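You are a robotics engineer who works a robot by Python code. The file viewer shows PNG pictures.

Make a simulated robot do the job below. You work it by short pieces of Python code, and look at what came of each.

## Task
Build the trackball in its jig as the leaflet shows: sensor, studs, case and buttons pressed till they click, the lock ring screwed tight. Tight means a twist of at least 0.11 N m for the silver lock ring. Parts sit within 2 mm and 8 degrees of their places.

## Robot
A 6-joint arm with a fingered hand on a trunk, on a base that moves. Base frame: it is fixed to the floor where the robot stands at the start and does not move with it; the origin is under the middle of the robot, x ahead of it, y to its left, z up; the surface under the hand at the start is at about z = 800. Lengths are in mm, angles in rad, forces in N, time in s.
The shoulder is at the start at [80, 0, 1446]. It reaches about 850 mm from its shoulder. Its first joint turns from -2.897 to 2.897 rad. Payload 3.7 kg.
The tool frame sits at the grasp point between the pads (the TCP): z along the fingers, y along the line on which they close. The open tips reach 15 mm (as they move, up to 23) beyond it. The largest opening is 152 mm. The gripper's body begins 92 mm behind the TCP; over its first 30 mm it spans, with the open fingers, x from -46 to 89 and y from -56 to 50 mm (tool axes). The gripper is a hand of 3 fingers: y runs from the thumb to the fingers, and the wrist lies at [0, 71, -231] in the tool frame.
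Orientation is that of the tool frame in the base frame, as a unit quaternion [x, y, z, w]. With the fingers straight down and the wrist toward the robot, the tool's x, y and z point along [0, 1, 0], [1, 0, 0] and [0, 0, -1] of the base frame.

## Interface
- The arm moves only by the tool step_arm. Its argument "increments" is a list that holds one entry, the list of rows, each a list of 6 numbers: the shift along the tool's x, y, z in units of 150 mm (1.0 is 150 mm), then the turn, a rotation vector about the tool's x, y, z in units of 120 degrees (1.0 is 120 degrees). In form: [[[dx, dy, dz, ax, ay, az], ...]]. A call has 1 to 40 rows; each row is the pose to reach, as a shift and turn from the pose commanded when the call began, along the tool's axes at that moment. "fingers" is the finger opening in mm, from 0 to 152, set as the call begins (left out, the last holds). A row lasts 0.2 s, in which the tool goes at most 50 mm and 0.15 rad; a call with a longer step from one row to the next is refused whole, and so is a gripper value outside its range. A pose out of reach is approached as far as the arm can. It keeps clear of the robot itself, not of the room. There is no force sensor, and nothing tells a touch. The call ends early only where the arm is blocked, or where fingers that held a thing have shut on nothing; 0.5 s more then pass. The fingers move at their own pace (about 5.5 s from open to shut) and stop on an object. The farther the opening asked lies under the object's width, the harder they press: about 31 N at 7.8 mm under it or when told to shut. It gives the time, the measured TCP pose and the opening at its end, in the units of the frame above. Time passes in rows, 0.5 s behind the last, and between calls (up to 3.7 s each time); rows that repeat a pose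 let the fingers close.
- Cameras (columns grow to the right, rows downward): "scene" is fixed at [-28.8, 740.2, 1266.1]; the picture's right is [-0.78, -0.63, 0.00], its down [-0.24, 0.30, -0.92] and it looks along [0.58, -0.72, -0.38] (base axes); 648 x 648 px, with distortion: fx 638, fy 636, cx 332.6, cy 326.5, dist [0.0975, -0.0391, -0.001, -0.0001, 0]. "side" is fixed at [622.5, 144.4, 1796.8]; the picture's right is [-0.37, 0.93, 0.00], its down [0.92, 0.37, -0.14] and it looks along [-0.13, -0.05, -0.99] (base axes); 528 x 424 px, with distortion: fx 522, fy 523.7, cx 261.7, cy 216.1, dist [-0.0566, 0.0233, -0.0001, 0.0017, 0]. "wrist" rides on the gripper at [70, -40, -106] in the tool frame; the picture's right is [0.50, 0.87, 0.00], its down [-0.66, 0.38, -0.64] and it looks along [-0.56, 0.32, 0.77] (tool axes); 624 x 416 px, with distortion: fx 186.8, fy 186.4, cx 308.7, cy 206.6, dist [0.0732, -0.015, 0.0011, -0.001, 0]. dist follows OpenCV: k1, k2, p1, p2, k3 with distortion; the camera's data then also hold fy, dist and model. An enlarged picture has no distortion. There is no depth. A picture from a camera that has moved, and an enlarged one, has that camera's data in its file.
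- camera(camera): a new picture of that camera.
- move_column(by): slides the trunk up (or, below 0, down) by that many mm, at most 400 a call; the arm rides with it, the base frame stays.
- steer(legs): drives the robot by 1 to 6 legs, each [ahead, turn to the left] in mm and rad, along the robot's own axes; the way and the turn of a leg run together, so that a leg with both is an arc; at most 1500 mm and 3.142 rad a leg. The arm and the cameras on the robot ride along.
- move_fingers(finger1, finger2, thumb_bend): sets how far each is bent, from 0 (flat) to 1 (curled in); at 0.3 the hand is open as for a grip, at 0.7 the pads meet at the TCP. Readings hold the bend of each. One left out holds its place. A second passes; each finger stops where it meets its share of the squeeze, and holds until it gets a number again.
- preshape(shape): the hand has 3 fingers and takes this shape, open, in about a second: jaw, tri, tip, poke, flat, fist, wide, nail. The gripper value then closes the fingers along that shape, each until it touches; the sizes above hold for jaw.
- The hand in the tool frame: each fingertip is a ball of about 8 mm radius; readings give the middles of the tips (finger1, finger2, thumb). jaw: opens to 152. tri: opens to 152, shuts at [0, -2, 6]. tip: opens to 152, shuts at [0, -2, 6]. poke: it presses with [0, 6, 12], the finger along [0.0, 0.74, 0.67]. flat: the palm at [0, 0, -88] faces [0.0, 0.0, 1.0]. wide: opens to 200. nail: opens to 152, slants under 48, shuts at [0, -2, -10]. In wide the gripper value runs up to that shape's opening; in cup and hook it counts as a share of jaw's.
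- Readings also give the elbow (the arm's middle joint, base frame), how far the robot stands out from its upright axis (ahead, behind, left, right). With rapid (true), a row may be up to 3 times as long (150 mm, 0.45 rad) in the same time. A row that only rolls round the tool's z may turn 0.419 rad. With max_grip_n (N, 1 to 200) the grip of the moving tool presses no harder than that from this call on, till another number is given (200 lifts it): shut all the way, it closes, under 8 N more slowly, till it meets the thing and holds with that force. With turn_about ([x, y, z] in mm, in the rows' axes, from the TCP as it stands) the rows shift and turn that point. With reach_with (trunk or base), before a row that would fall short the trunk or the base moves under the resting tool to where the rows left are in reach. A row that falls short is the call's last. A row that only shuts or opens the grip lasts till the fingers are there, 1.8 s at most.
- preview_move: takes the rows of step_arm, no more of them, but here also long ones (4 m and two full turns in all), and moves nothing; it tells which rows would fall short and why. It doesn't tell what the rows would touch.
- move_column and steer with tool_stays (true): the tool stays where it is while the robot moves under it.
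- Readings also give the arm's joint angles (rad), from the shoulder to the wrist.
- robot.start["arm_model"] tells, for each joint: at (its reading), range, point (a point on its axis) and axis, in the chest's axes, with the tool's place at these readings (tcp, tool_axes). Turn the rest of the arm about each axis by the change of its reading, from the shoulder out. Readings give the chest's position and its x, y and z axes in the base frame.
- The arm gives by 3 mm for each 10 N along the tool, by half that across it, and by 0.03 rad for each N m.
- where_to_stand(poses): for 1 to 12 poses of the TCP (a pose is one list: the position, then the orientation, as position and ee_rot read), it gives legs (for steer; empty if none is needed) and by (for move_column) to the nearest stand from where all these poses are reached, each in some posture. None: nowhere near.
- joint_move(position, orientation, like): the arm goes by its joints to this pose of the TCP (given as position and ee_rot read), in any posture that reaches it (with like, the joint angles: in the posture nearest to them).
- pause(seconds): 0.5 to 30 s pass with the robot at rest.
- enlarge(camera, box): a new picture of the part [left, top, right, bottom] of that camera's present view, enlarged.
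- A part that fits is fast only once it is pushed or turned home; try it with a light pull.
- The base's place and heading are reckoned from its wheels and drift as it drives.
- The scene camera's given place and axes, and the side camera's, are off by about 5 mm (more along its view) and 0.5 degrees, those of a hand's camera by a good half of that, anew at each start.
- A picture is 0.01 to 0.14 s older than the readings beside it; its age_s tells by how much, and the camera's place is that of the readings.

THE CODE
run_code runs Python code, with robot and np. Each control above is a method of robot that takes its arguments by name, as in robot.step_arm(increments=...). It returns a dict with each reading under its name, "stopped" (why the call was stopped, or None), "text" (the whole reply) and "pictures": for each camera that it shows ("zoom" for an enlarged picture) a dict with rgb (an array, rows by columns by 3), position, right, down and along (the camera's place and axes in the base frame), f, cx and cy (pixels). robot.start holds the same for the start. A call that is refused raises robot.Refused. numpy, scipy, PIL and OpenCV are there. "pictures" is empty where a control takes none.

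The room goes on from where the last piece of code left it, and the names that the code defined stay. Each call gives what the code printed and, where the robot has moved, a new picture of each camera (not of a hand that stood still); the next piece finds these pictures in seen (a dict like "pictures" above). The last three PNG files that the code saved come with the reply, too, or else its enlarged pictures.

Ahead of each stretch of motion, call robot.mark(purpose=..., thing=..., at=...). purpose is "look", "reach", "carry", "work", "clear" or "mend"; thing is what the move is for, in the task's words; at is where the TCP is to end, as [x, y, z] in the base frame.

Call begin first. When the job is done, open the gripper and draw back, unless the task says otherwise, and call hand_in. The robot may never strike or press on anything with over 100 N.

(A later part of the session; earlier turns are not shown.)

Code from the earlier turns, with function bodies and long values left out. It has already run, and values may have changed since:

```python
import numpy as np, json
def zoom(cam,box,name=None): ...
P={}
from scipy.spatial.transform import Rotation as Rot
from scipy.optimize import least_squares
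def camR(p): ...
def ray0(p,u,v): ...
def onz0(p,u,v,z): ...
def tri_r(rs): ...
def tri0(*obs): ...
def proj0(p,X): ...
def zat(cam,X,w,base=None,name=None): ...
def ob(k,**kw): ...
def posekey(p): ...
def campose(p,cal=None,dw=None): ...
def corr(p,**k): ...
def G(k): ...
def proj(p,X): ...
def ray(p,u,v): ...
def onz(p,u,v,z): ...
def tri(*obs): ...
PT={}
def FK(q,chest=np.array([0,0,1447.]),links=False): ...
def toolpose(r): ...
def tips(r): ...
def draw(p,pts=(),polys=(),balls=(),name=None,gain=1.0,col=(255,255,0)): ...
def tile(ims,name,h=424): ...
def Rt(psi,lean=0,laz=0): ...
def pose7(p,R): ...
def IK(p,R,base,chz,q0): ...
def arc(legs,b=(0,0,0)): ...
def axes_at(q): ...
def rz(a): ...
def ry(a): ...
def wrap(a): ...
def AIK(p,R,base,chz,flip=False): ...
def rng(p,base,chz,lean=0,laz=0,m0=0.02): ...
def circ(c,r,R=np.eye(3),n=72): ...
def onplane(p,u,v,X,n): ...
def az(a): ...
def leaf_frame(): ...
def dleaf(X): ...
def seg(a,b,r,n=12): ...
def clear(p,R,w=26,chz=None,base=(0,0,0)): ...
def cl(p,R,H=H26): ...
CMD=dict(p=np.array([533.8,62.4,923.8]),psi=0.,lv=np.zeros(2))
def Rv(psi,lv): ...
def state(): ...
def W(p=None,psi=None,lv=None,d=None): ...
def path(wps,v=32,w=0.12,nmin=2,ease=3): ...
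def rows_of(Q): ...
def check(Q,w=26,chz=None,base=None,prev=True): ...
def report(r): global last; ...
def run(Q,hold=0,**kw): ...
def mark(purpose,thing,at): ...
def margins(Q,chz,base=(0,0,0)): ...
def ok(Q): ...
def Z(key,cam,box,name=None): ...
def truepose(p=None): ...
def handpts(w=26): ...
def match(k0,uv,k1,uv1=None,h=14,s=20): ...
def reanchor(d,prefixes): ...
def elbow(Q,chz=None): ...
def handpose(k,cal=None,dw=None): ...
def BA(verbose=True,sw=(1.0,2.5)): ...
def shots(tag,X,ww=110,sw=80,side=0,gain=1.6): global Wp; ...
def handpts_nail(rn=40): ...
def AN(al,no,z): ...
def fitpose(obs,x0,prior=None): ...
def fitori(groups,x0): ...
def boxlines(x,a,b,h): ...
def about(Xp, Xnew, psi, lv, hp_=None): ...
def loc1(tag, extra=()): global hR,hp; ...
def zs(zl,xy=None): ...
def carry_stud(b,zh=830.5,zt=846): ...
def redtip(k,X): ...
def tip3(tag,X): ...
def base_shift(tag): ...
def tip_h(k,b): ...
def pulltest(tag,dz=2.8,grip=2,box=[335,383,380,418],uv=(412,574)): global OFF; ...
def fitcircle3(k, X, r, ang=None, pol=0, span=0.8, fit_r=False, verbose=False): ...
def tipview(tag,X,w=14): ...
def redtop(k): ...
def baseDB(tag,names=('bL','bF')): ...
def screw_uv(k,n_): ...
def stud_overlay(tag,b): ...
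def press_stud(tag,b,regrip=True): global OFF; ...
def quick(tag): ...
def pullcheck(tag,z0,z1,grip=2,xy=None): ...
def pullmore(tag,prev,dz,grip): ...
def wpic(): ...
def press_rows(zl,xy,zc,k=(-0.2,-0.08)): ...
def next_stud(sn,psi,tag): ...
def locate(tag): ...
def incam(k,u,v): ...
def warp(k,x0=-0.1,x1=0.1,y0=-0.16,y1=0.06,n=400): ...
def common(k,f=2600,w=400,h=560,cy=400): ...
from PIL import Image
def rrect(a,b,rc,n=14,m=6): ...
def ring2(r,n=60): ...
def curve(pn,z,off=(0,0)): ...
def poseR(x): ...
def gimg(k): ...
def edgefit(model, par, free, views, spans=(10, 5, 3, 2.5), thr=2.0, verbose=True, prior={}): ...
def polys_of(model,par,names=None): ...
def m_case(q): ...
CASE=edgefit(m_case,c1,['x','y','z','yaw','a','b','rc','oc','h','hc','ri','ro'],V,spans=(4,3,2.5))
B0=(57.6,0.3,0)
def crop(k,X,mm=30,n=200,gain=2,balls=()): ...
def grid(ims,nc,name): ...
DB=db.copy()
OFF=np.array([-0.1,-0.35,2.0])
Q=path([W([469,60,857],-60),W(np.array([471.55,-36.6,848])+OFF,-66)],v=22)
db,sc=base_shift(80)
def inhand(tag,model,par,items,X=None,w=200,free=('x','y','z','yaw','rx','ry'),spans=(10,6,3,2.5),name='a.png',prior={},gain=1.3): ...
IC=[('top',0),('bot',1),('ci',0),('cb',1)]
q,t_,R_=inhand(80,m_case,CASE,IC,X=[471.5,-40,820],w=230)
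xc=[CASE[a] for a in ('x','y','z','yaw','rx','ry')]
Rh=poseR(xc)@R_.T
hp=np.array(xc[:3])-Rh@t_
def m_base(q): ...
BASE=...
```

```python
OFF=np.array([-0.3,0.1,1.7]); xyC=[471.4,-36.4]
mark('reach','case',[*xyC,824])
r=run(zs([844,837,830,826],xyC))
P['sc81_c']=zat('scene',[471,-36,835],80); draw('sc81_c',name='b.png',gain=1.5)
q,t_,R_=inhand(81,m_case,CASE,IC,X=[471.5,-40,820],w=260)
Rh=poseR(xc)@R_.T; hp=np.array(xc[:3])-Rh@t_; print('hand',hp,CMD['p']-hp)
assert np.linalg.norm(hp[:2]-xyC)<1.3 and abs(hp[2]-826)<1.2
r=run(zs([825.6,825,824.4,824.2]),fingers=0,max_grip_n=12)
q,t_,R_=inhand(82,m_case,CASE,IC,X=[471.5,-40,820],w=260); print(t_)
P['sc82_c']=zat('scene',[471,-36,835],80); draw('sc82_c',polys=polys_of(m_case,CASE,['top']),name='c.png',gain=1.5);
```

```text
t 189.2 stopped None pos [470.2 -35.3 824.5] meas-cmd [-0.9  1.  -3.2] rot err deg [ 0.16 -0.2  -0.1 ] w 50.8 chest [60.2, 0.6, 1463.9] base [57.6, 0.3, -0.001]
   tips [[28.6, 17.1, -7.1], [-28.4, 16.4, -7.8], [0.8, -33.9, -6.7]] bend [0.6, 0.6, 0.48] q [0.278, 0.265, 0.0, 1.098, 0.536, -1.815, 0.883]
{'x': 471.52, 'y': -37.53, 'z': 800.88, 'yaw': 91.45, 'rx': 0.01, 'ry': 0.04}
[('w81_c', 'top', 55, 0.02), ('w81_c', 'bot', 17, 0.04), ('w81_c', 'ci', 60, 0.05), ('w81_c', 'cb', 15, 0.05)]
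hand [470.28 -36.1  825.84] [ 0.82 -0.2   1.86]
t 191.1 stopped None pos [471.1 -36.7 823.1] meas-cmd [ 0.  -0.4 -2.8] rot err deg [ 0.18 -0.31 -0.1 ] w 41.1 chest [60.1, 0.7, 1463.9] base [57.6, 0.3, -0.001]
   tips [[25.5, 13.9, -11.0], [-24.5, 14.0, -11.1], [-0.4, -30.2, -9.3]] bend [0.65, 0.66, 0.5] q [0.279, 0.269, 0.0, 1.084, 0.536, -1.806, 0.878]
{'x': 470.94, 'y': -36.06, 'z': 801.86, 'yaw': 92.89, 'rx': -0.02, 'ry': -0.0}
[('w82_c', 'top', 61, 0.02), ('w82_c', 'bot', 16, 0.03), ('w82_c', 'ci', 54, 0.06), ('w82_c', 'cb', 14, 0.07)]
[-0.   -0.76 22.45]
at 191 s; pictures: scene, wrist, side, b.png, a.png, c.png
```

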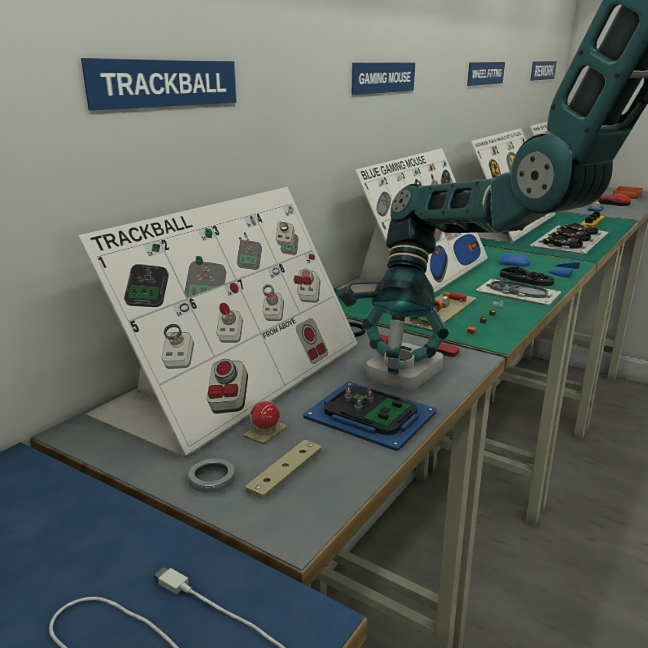

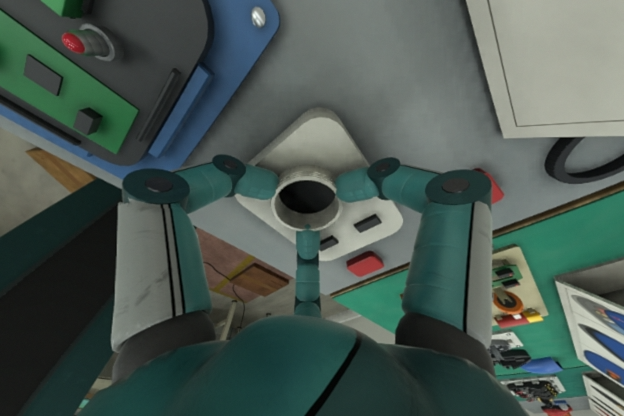

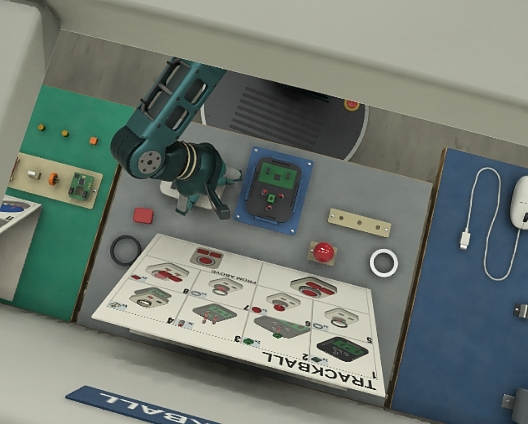

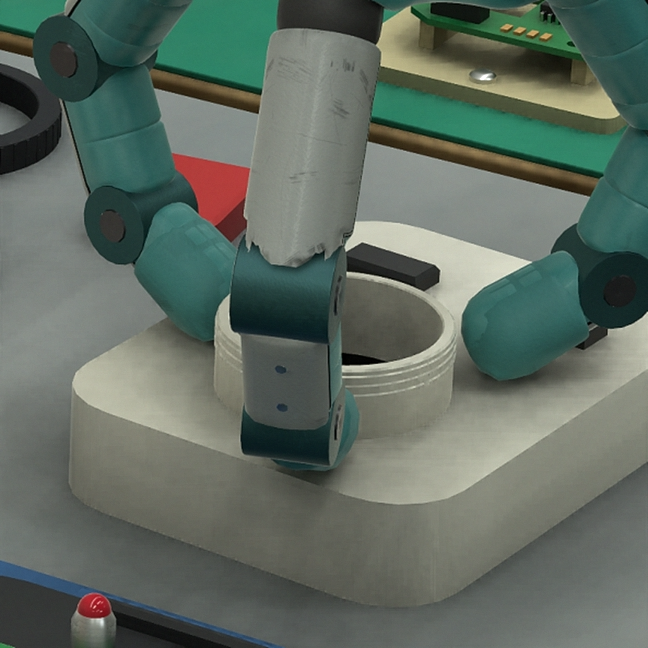

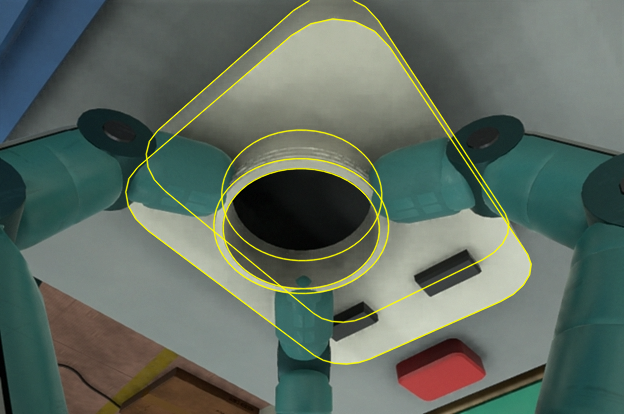

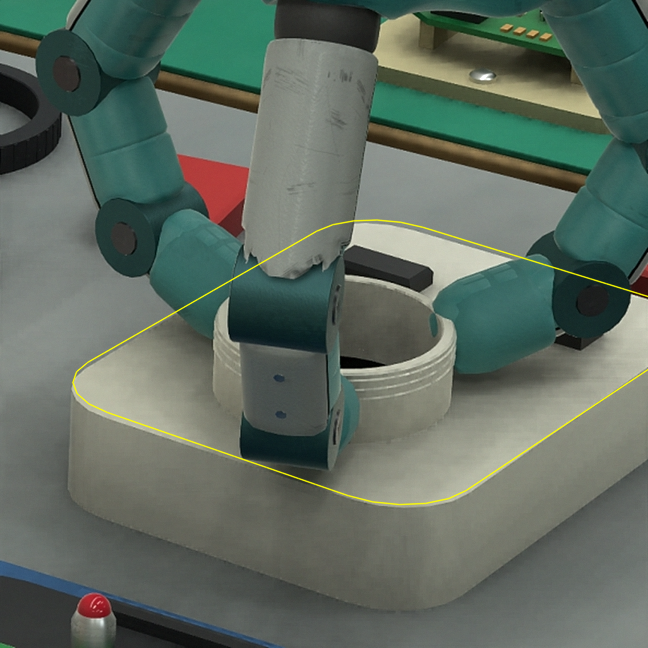

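```python
def held(par,t,Rin,h=None,R=None):
    h=CMD['p']-OFF if h is None else h; R=Rv(CMD['psi'],CMD['lv']) if R is None else R
    Rw=R@Rin; X=h+R@t; zz=Rw[:,2]; rv=np.cross([0,0,1],zz); rv*=np.arcsin(np.linalg.norm(rv))/(np.linalg.norm(rv)+1e-12); Ry=Rot.from_rotvec(-rv).as_matrix()@Rw
    q=dict(par); q.update(x=X[0],y=X[1],z=X[2],yaw=np.degrees(np.arctan2(Ry[1,0],Ry[0,0])),rx=np.degrees(rv[0]),ry=np.degrees(rv[1])); return q
def guess(tag,par,t,Rin):
    kf=f'w{tag}_f'
    if kf not in P: P[kf]=wpic()
    return held(par,t,Rin,*handpose(kf))
def show(q): print({a:round(float(q[a]),2) for a in ('x','y','z','yaw','rx','ry')})
mark('carry','case',[451,96,862])
r=run(zs([826,831,839]))
q,t2,R2=inhand(83,m_case,guess(83,CASE,t_,R_),IC,w=260,spans=(14,10,6,3,2.5)); print(t2)
P['sc83_c']=zat('scene',[471,-50,835],100); draw('sc83_c',name='b.png',gain=1.5);
```

```text
t 192.2 stopped None pos [470.8 -36.2 838.5] meas-cmd [-0.3  0.1 -2.2] rot err deg [ 0.18 -0.31 -0.1 ] w 41.0 chest [60.1, 0.7, 1463.9] base [57.6, 0.3, -0.001]
   tips [[25.5, 13.9, -11.0], [-24.5, 14.0, -11.1], [-0.4, -30.2, -9.3]] bend [0.65, 0.66, 0.5] q [0.278, 0.251, 0.0, 1.169, 0.545, -1.864, 0.915]
{'x': 470.92, 'y': -36.77, 'z': 816.22, 'yaw': 92.91, 'rx': -0.6, 'ry': -0.11}
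[('w83_c', 'top', 61, 0.03), ('w83_c', 'bot', 16, 0.04), ('w83_c', 'ci', 54, 0.06), ('w83_c', 'cb', 14, 0.04)]
[-0.1  -0.51 22.54]
at 192 s; pictures: scene, wrist, side, a.png, b.png
```

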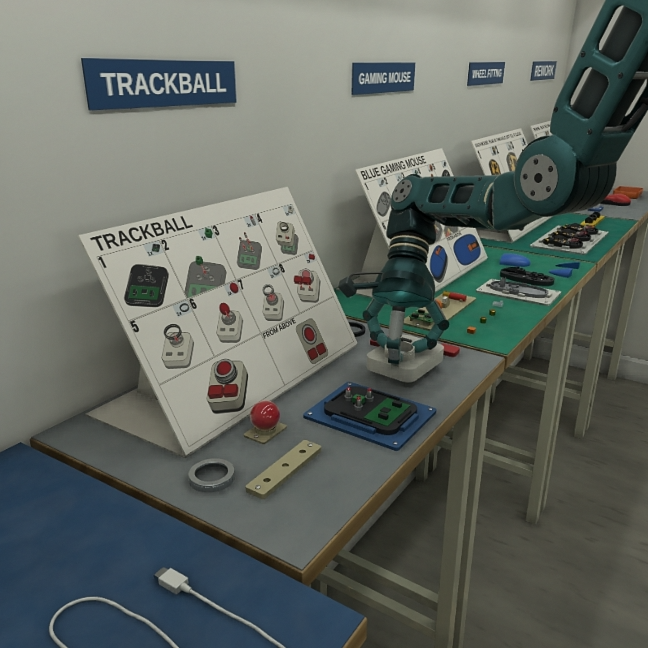

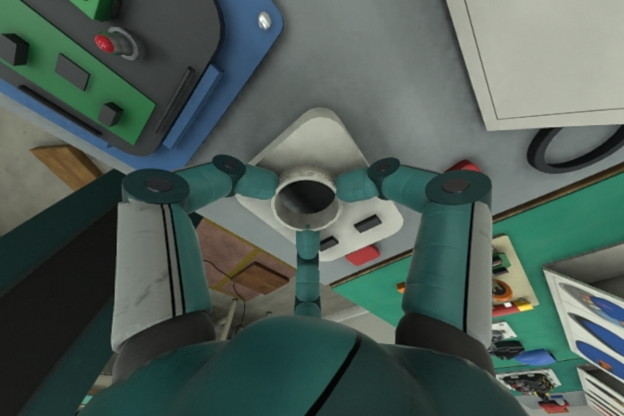

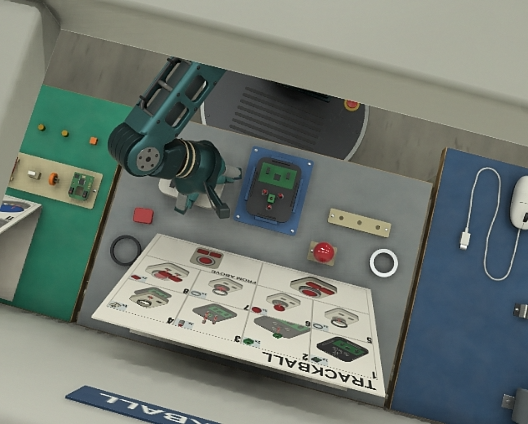

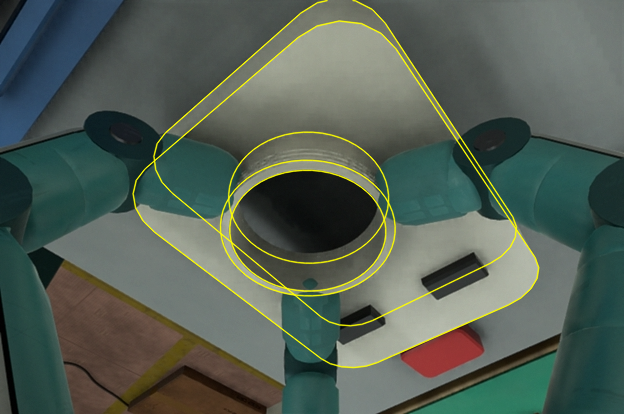

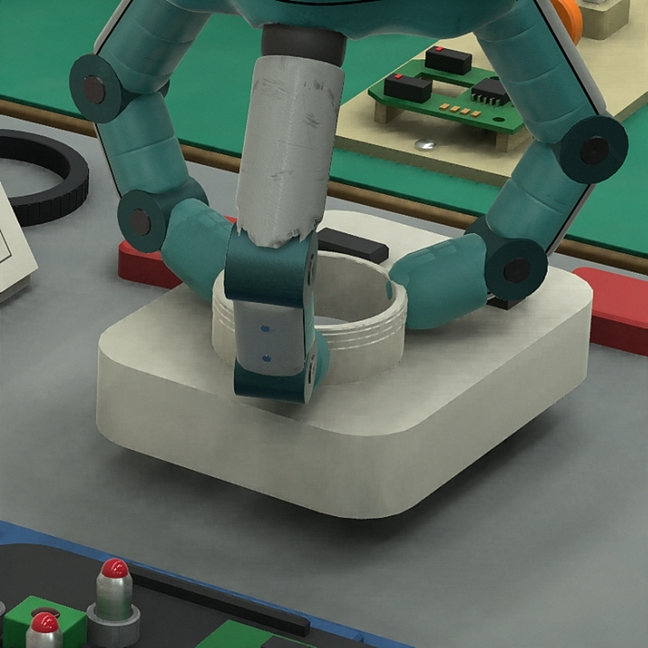

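```python
def xof(q): return [q[a] for a in ('x','y','z','yaw','rx','ry')]
def psilv(R):
    zz=-R[:,2]; rv=np.cross([0,0,1],zz); rv*=np.arcsin(np.linalg.norm(rv))/(np.linalg.norm(rv)+1e-12)
    s=least_squares(lambda v:Rot.from_matrix(Rv(v[0],v[1:])@R.T).as_rotvec(),[np.degrees(np.arctan2(R[1,1],R[0,1])),0,0]).x; return s
def aim(q,qt,h=None):
    # command that takes the held part from pose q to pose qt
    h=CMD['p']-OFF if h is None else h
    dR=poseR(xof(qt))@poseR(xof(q)).T; hn=np.array(xof(qt)[:3])+dR@(h-xof(q)[:3]); v=psilv(dR@Rv(CMD['psi'],CMD['lv']))
    want=CMD['psi']+qt['yaw']-q['yaw']; v[0]+=360*round((want-v[0])/360)
    return np.r_[hn+CMD['p']-h,v]
TC=dict(CASE); TC.update(x=BASE['x'],y=BASE['y'],z=814.5,yaw=BASE['yaw'],rx=0,ry=0)
def up(q,dz): q=dict(q); q['z']+=dz; return q
qn=held(CASE,t2,R2,R=handpose('w83_f')[1]); e=aim(qn,up(TC,9)); print(e)
Q=path([W([469,-25,862],-72),np.r_[e[0]+3,e[1]-18,870,e[3]+10,e[4:]*0.8],e+[0,0,12,0,0,0],e],v=24,w=0.12); print(len(Q),margins(Q,1464,B0).round(2),ok(Q)); print(Q.round(1))
```

```text
[ 449.93   95.56  847.73 -152.41   -0.59   -0.15]
16 [0.12 0.1  0.16 0.22 0.3  0.38 0.46 0.55 0.65 0.74 0.82 0.66 0.47 0.26 0.17 0.18] True
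[[ 470.7  -34.2  848.   -66.9    0.     0. ]
 [ 469.4  -27.4  860.5  -70.7    0.     0. ]
 [ 467.6  -16.6  864.   -77.2   -0.    -0. ]
 [ 466.    -6.9  865.4  -83.8   -0.    -0. ]
 [ 464.6    2.5  866.4  -90.4   -0.1   -0. ]
 [ 463.1   11.8  867.2  -97.    -0.1   -0. ]
 [ 461.7   21.1  867.8 -103.5   -0.2   -0. ]
 [ 460.3   30.3  868.4 -110.1   -0.2   -0.1]
 [ 458.8   39.6  868.9 -116.7   -0.3   -0.1]
 [ 457.4   48.9  869.3 -123.3   -0.3   -0.1]
 [ 456.    58.4  869.6 -129.8   -0.4   -0.1]
 [ 454.4   68.1  869.9 -136.4   -0.4   -0.1]
 [ 452.8   78.6  870.  -143.    -0.5   -0.1]
 [ 450.8   90.3  866.1 -149.6   -0.6   -0.1]
 [ 449.9   95.6  855.4 -152.4   -0.6   -0.1]
 [ 449.9   95.6  847.7 -152.4   -0.6   -0.1]]
at 192 s; pictures: scene, wrist, side
```

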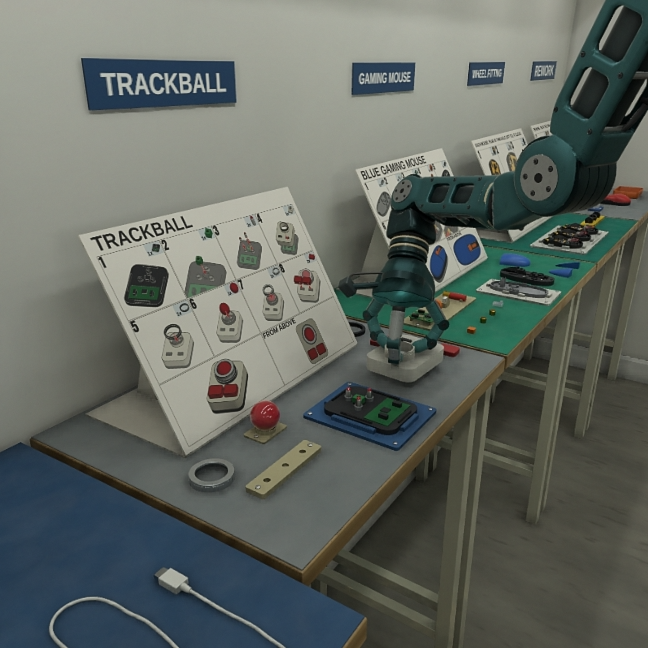

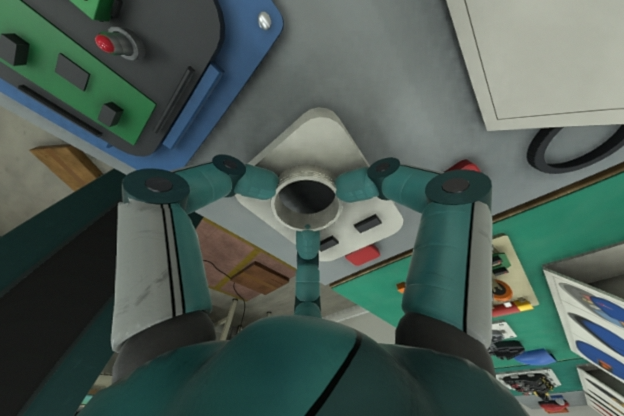

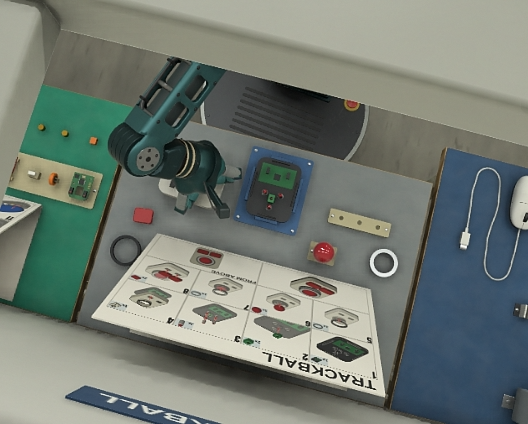

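```python
mark('carry','case',e[:3])
r=run(Q)
def casepose(tag,t,Rin,loc=True):
    P[f'w{tag}_f']=wpic()
    if loc: loc1(tag)
    q,t,Rin=inhand(tag,m_case,guess(tag,CASE,t,Rin),IC,w=260,spans=(10,6,3,2.5))
    k=f'sc{tag}_c'; P[k]=zat('scene',[432,94,826],110)
    qs=edgefit(m_case,q,['x','y','z','yaw','rx','ry'],{k:[('top',0),('bot',1)],f'w{tag}_c':IC},spans=(5,3,2.5)); draw(k,polys=polys_of(m_case,qs,['top','bot'])+polys_of(m_base,BASE),name='b.png',gain=1.6)
    return qs,t,Rin
q,t2,R2=casepose(84,t2,R2); show(TC)
```

```text
t 195.9 stopped None pos [451.6  95.2 844.6] meas-cmd [ 1.67 -0.36 -3.13] rot err deg [ 0.14 -0.25  0.05] w 40.8 chest [60.9, 0.1, 1463.5] base [57.6, 0.3, -0.001]
   tips [[25.5, 13.9, -11.0], [-24.5, 14.0, -11.1], [-0.4, -30.2, -9.3]] bend [0.65, 0.65, 0.5] q [-0.246, -0.129, 0.0, 1.656, 0.206, -0.838, 2.822]
[('jFR', array([-4.5, -8.8]), np.float64(1.37))]
hand [450.81  95.23 845.25] cmd-hand [-0.87  0.33  2.48] rot [ 0.17 -0.19 -0.08]
{'x': 451.65, 'y': 95.48, 'z': 822.69, 'yaw': 6.51, 'rx': 0.23, 'ry': -0.34}
[('w84_c', 'top', 56, 0.03), ('w84_c', 'bot', 16, 0.09), ('w84_c', 'ci', 54, 0.06), ('w84_c', 'cb', 15, 0.06)]
{'x': 451.98, 'y': 94.97, 'z': 823.42, 'yaw': 6.38, 'rx': 0.17, 'ry': -0.36}
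[('sc84_c', 'top', 49, 0.18), ('sc84_c', 'bot', 38, 0.02), ('w84_c', 'top', 48, 0.28), ('w84_c', 'bot', 16, 0.06), ('w84_c', 'ci', 53, 0.15), ('w84_c', 'cb', 15, 0.28)]
{'x': 450.91, 'y': 95.72, 'z': 814.5, 'yaw': 6.5, 'rx': 0.0, 'ry': 0.0}
at 196 s; pictures: scene, wrist, side, a.png, b.png
```

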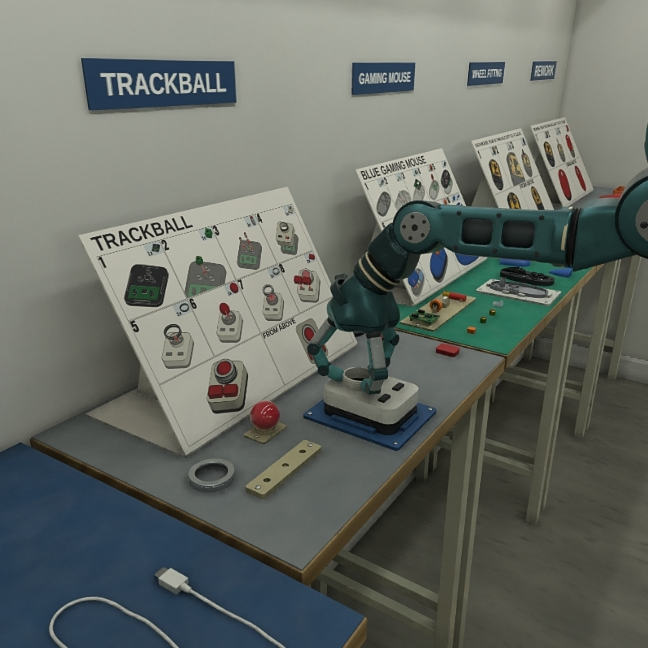

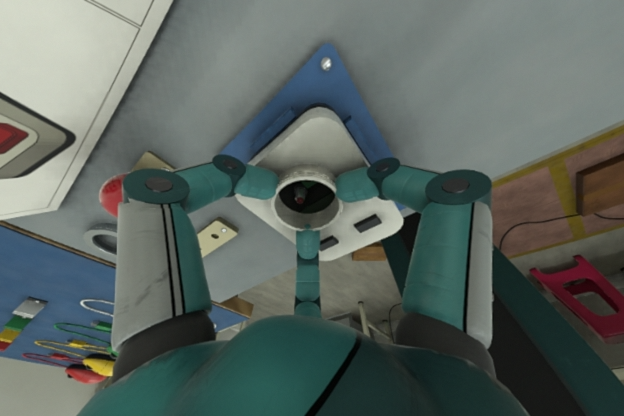

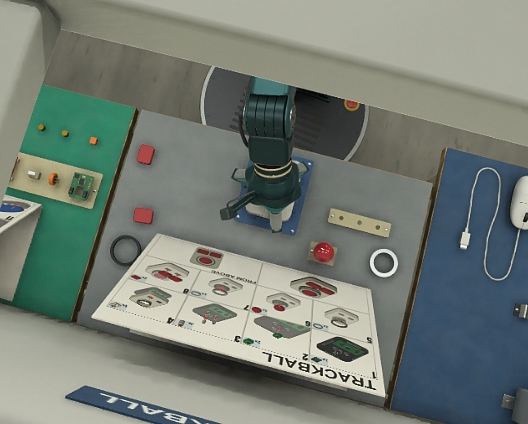

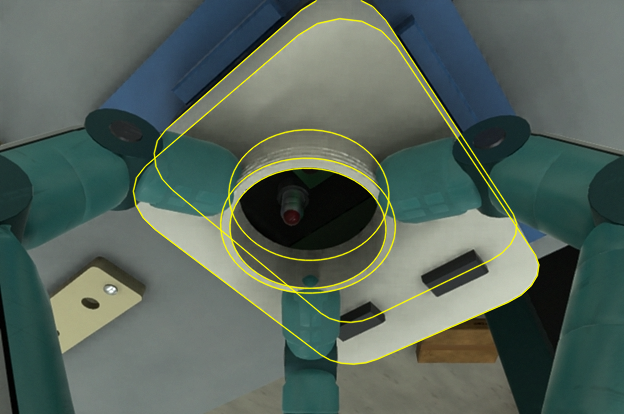

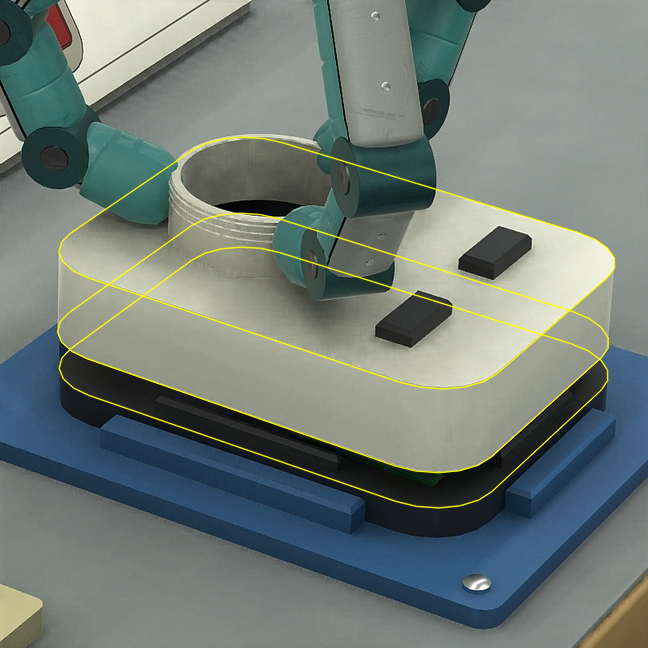

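```python
def casepose(tag,t,Rin,scr='jFR'):
    if f'w{tag}_f' not in P: P[f'w{tag}_f']=wpic(); loc1(tag)
    q,t,Rin=inhand(tag,m_case,guess(tag,CASE,t,Rin),IC,w=260,spans=(10,6,3,2.5))
    k=f'sc{tag}_c'; P[k]=zat('scene',[432,94,826],110)
    qs=edgefit(m_case,q,['x','z'],{k:[('top',0),('bot',1)]},spans=(5,3,2.5),verbose=False)
    qs=edgefit(m_case,qs,['x','z','yaw','rx','ry'],{k:[('top',0),('bot',1)]},spans=(2.5,),prior=dict(yaw=1,rx=1,ry=1))
    Xs=np.array(xof(qs)[:3]); Xw=np.array(xof(q)[:3]); ds=Xs-campose(P[k])[0]; dw=PT[scr]-campose(P[f'w{tag}_f'])[0]
    X,res=tri_r([(Xs,ds/np.linalg.norm(ds)),(Xw,dw/np.linalg.norm(dw))]); qs.update(x=X[0],y=X[1],z=X[2]); print('res',res); show(qs)
    draw(k,polys=polys_of(m_case,qs,['top','bot'])+polys_of(m_base,BASE),name='b.png',gain=1.6)
    P[f'si{tag}_c']=zat('side',[440,94,826],90); draw(f'si{tag}_c',polys=polys_of(m_case,qs,['top']),name='c.png')
    return qs,t,Rin
USE=['jFR']
q,t2,R2=casepose(84,t2,R2); show(TC)
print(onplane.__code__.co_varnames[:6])
# rib outer faces and tops in the base's frame
Rb=poseR(xof(BASE)); ob=np.array(xof(BASE)[:3])
for k,u,v,z in (('sc80_s',75,556,814.5),('sc80_base',181,358,814.5),('sc80_base',472,406,814.5)): print((onz(k,u,v,z)-ob)@Rb)
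```

```text
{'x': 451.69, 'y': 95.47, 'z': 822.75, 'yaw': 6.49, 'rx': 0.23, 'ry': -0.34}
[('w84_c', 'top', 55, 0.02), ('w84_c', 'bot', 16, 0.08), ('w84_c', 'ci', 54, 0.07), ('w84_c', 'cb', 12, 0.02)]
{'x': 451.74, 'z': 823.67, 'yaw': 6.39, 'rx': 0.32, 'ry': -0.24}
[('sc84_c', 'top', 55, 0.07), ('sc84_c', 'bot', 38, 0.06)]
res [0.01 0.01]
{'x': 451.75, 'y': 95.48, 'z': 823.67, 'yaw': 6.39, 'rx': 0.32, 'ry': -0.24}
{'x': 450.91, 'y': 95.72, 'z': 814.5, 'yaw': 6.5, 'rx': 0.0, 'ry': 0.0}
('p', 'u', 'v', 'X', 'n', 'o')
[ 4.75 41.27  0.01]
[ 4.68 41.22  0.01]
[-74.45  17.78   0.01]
at 196 s; pictures: a.png, b.png, c.png
```

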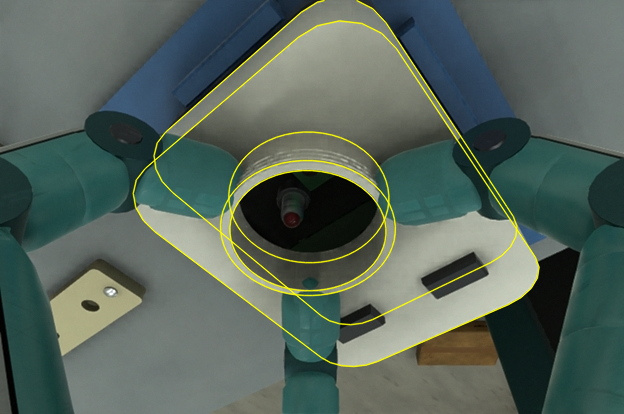

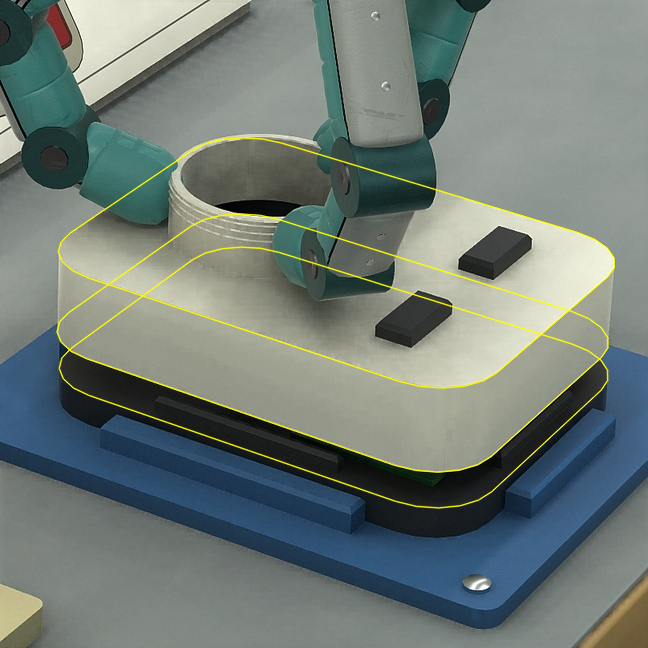

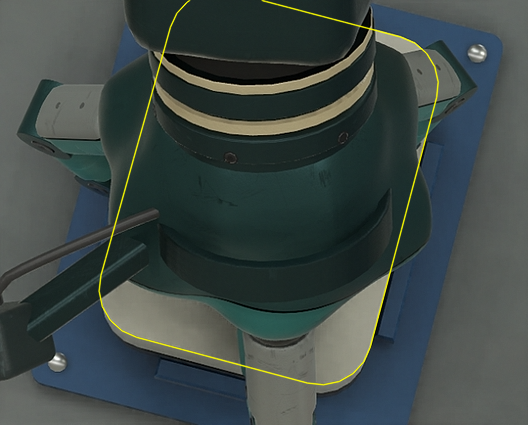

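```python
OFF=np.array([-0.9,0.3,1.6])
e=aim(q,up(TC,4.4)); s=state()
r=run(np.array([s+(e-s)*0.6,e]))
q,t2,R2=casepose(85,t2,R2)
```

```text
t 196.8 stopped None pos [448.4  96.8 839.5] meas-cmd [-0.79  0.88 -3.47] rot err deg [ 0.13 -0.16 -0.07] w 40.9 chest [60.6, 0.1, 1463.5] base [57.6, 0.3, -0.001]
   tips [[25.5, 13.9, -11.0], [-24.5, 14.0, -11.1], [-0.4, -30.2, -9.3]] bend [0.65, 0.65, 0.5] q [-0.251, -0.124, 0.0, 1.634, 0.199, -0.827, 2.827]
[('jFR', array([10. , -2.7]), np.float64(1.37))]
hand [449.23  95.67 840.28] cmd-hand [-0.04  0.26  2.69] rot [ 0.19 -0.02 -0.12]
{'x': 449.94, 'y': 95.83, 'z': 817.77, 'yaw': 6.6, 'rx': -0.1, 'ry': 0.08}
[('w85_c', 'top', 58, 0.03), ('w85_c', 'bot', 16, 0.06), ('w85_c', 'ci', 54, 0.08), ('w85_c', 'cb', 15, 0.08)]
{'x': 450.11, 'z': 818.38, 'yaw': 6.57, 'rx': -0.05, 'ry': 0.12}
[('sc85_c', 'top', 60, 0.13), ('sc85_c', 'bot', 38, 0.08)]
res [0.05 0.05]
{'x': 450.02, 'y': 95.88, 'z': 818.43, 'yaw': 6.57, 'rx': -0.05, 'ry': 0.12}
at 197 s; pictures: scene, wrist, side, a.png, b.png, c.png
```

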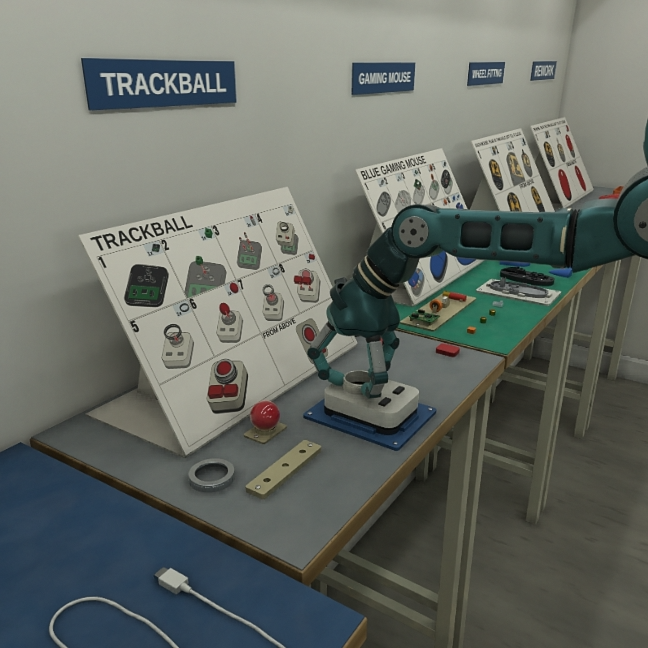

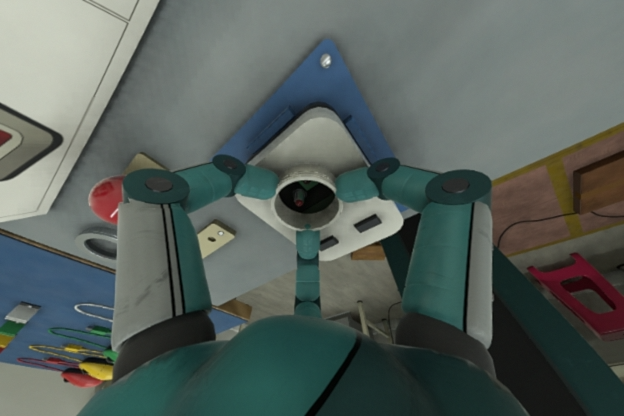

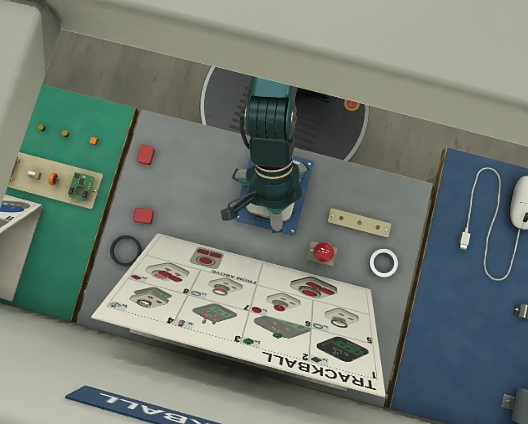

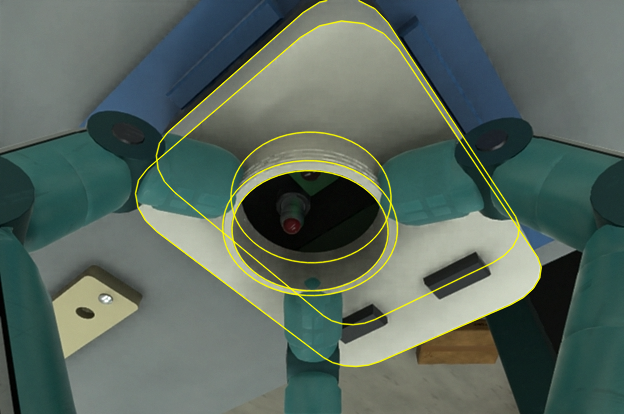

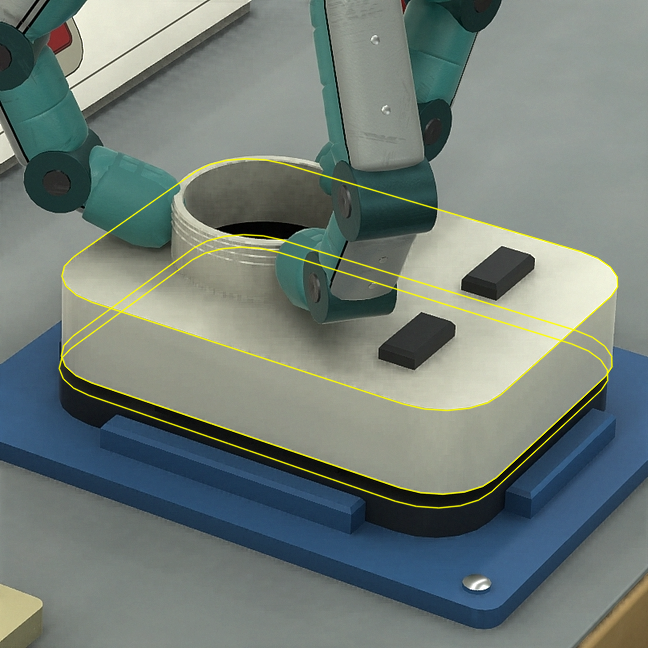

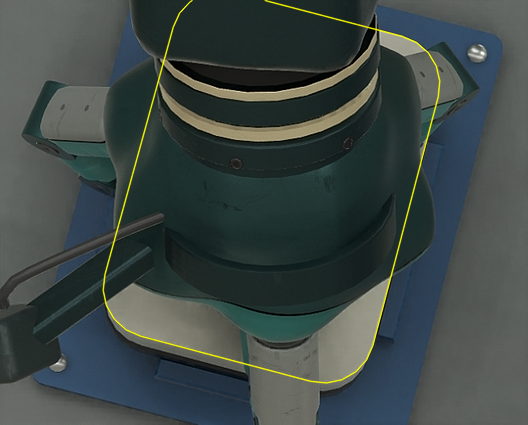

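```python
s=state()
r=run(np.array([s+[0.65,-0.1,0,0,0,0],s+[0.7,-0.1,-0.8,0,0,0],s+[0.7,-0.1,-2.3,0,0,0]]))
q,t2,R2=casepose(86,t2,R2)
```

```text
t 197.9 stopped None pos [448.4  95.3 837.6] meas-cmd [-1.49 -0.52 -3.07] rot err deg [ 0.29 -0.12 -0.06] w 40.9 chest [60.7, 0.1, 1463.5] base [57.6, 0.3, -0.001]
   tips [[25.5, 13.9, -11.0], [-24.5, 14.0, -11.1], [-0.4, -30.2, -9.3]] bend [0.65, 0.65, 0.5] q [-0.248, -0.12, 0.0, 1.623, 0.204, -0.82, 2.82]
[('jFR', array([4.2, 3.4]), np.float64(1.37))]
hand [449.87  95.   838.57] cmd-hand [0.02 0.83 2.1 ] rot [ 0.23 -0.07 -0.12]
{'x': 450.52, 'y': 95.29, 'z': 815.94, 'yaw': 6.6, 'rx': 0.08, 'ry': 0.08}
[('w86_c', 'top', 58, 0.03), ('w86_c', 'bot', 16, 0.12), ('w86_c', 'ci', 54, 0.06), ('w86_c', 'cb', 15, 0.04)]
{'x': 450.63, 'z': 816.23, 'yaw': 6.6, 'rx': 0.23, 'ry': 0.19}
[('sc86_c', 'top', 62, 0.07), ('sc86_c', 'bot', 38, 0.12)]
res [0.03 0.03]
{'x': 450.57, 'y': 95.31, 'z': 816.27, 'yaw': 6.6, 'rx': 0.23, 'ry': 0.19}
at 198 s; pictures: scene, wrist, side, a.png, b.png, c.png
```

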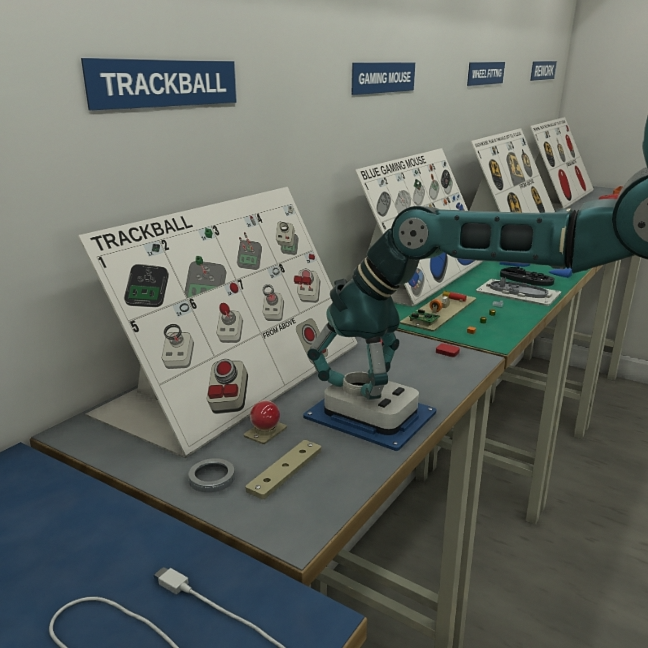

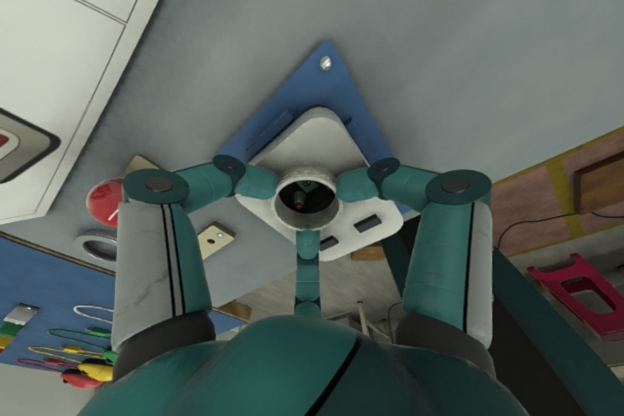

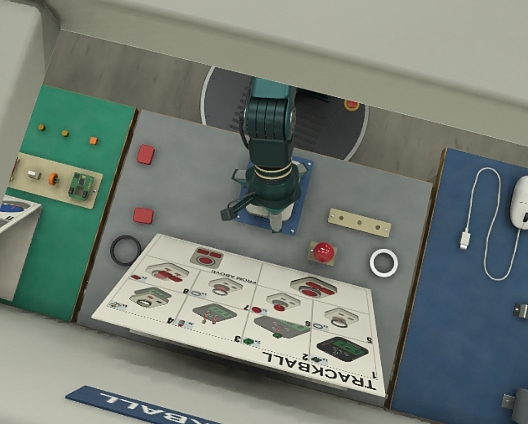

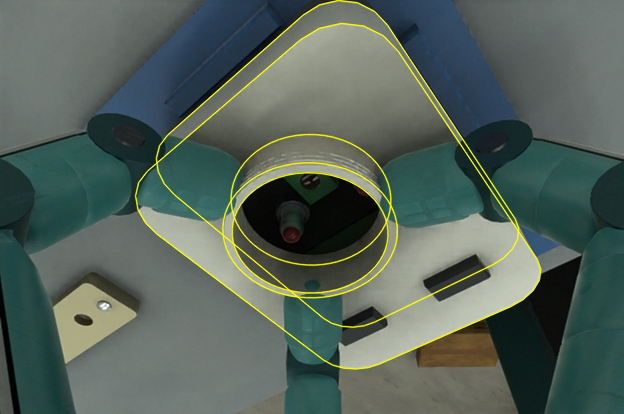

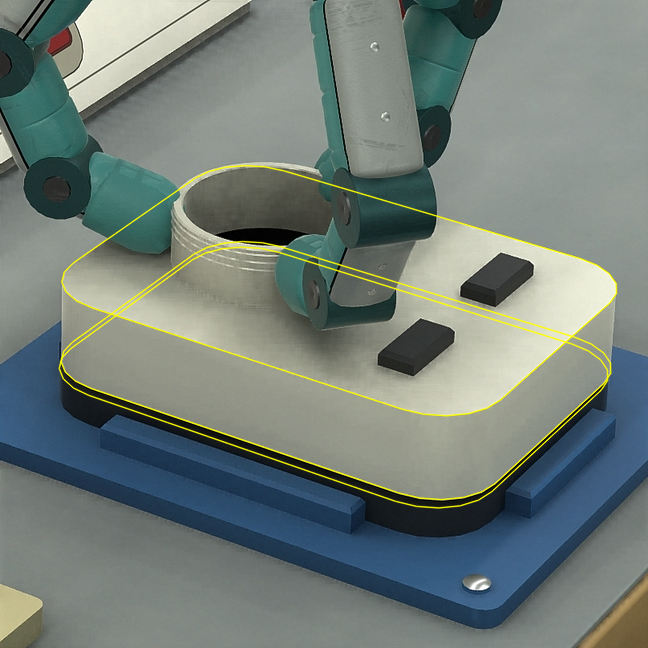

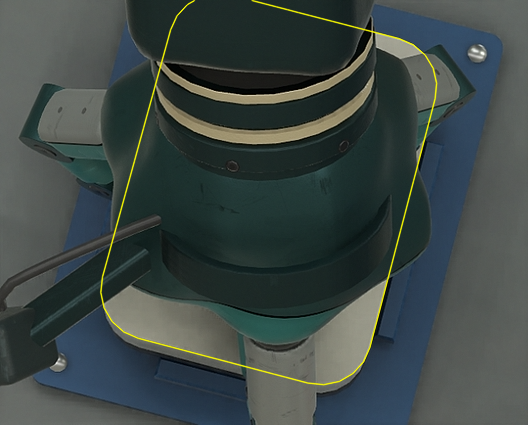

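```python
mark('work','case',[450.2,95.4,835])
s86=state(); 
r=run(np.array([s86+[0.2-0.12*max(d-1,0),0.3,-d,0,0,0] for d in (1,2.5,4,5.5,7,8.5)]))
q,t2,R2=casepose(87,t2,R2); print(t2)
```

```text
t 199.6 stopped None pos [449.7  96.3 834. ] meas-cmd [0.51 0.18 1.83] rot err deg [ 0.36 -0.43 -0.12] w 41.8 chest [58.4, 0.9, 1464.1] base [57.6, 0.3, -0.001]
   tips [[25.5, 13.9, -11.0], [-24.5, 14.0, -11.1], [-0.3, -30.1, -10.6]] bend [0.65, 0.66, 0.5] q [-0.251, -0.117, 0.0, 1.602, 0.206, -0.799, 2.819]
[('jFR', array([6.6, 9.6]), np.float64(1.35))]
hand [450.21  95.75 834.83] cmd-hand [-1.02  0.38 -2.66] rot [ 0.24 -0.37 -0.09]
{'x': 450.83, 'y': 95.82, 'z': 813.79, 'yaw': 6.71, 'rx': -0.18, 'ry': 0.07}
[('w87_c', 'top', 58, 0.02), ('w87_c', 'bot', 18, 0.2), ('w87_c', 'ci', 58, 0.05), ('w87_c', 'cb', 15, 0.08)]
{'x': 451.15, 'z': 814.55, 'yaw': 6.62, 'rx': -0.1, 'ry': 0.1}
[('sc87_c', 'top', 58, 0.1), ('sc87_c', 'bot', 38, 0.07)]
res [0.09 0.09]
{'x': 450.98, 'y': 95.9, 'z': 814.65, 'yaw': 6.62, 'rx': -0.1, 'ry': 0.1}
[ 0.12 -0.34 21.05]
at 200 s; pictures: scene, wrist, side, a.png, b.png, c.png
```

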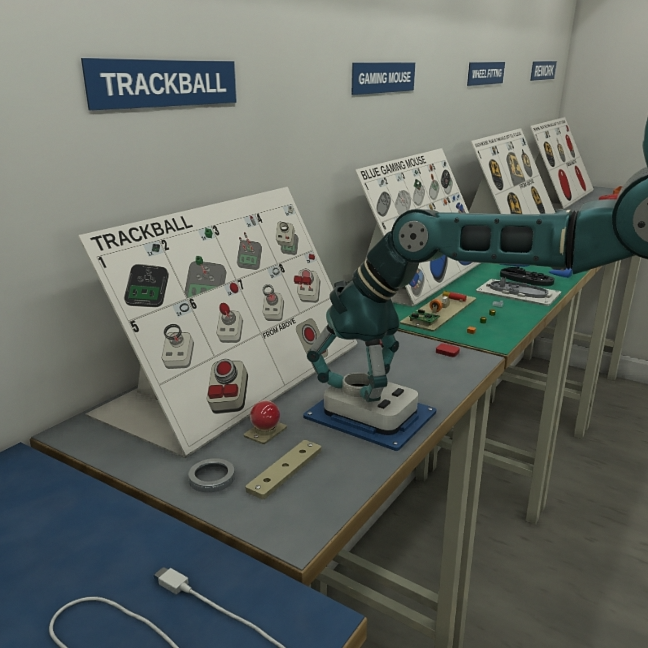

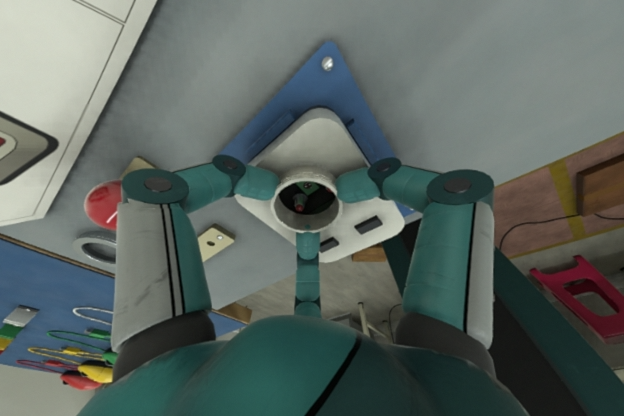

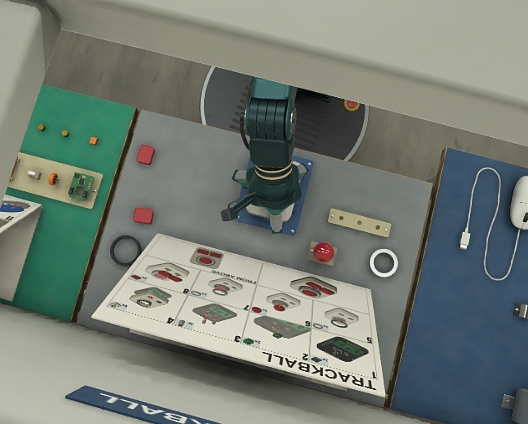

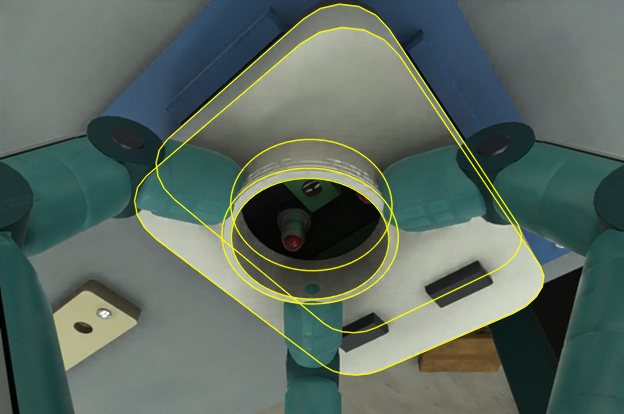

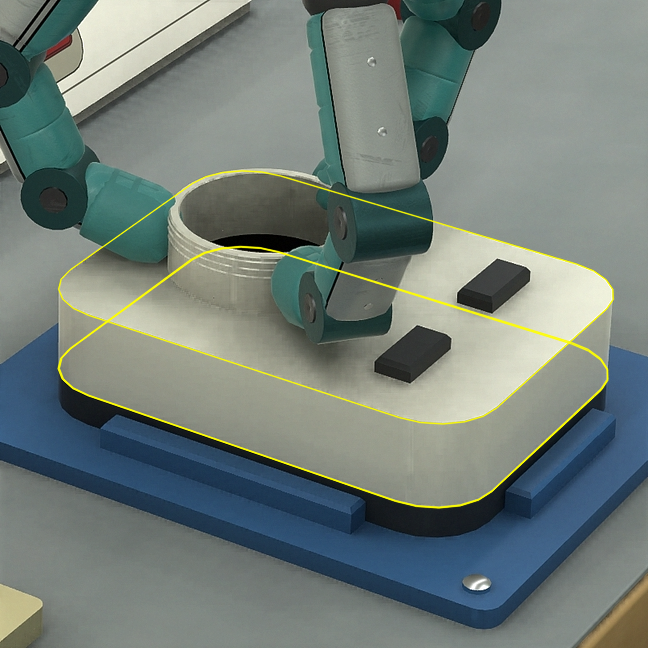

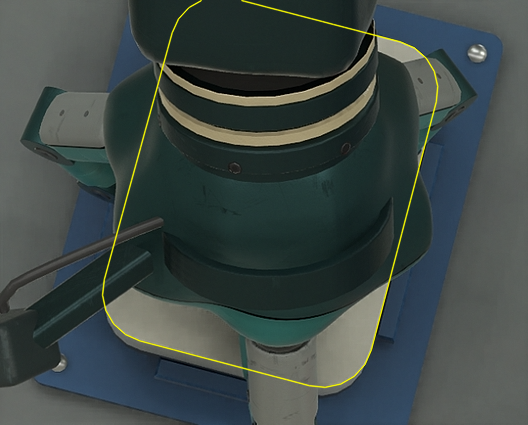

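```python
BOX2=[318,385,424,450]
Z('sc87_p','scene',[320,392,372,444]); Z('sc87_q','scene',[372,392,424,444])
r=run(np.array([s86+[0.25-0.12*max(d-2,0),0.35,-d,0,0,0] for d in (6,3.5,2,0.8)]),fingers=0,max_grip_n=5)
Z('sc88_p','scene',[320,392,372,444]); Z('sc88_q','scene',[372,392,424,444])
q,t2,R2=casepose(88,t2,R2); print(t2)
grid([draw(k,gain=2.2) for k in ('sc87_p','sc87_q','sc88_p','sc88_q')],2,'c.png')
```

```text
t 200.9 stopped None pos [449.9  95.4 838.3] meas-cmd [-0.24 -0.77 -1.57] rot err deg [0.25 0.04 0.03] w 41.5 chest [61.5, 0.8, 1463.9] base [57.6, 0.3, -0.001]
   tips [[24.7, 15.0, -10.6], [-24.0, 13.9, -9.4], [-0.1, -31.2, -9.4]] bend [0.64, 0.65, 0.5] q [-0.251, -0.119, 0.0, 1.618, 0.202, -0.819, 2.824]
[('jFR', array([ -3.9, -13. ]), np.float64(1.41))]
hand [450.28  95.71 838.51] cmd-hand [-0.14  0.46  1.36] rot [ 0.3   0.07 -0.08]
{'x': 451.04, 'y': 95.79, 'z': 815.23, 'yaw': 6.64, 'rx': -0.02, 'ry': 0.09}
[('w88_c', 'top', 57, 0.02), ('w88_c', 'bot', 15, 0.2), ('w88_c', 'ci', 58, 0.06), ('w88_c', 'cb', 14, 0.05)]
{'x': 451.11, 'z': 814.61, 'yaw': 6.58, 'rx': -0.03, 'ry': 0.1}
[('sc88_c', 'top', 59, 0.09), ('sc88_c', 'bot', 38, 0.09)]
res [0.05 0.05]
{'x': 451.03, 'y': 95.81, 'z': 814.65, 'yaw': 6.58, 'rx': -0.03, 'ry': 0.1}
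[ 0.27 -0.59 23.28]
at 201 s; pictures: scene, wrist, side, a.png, b.png, c.png
```

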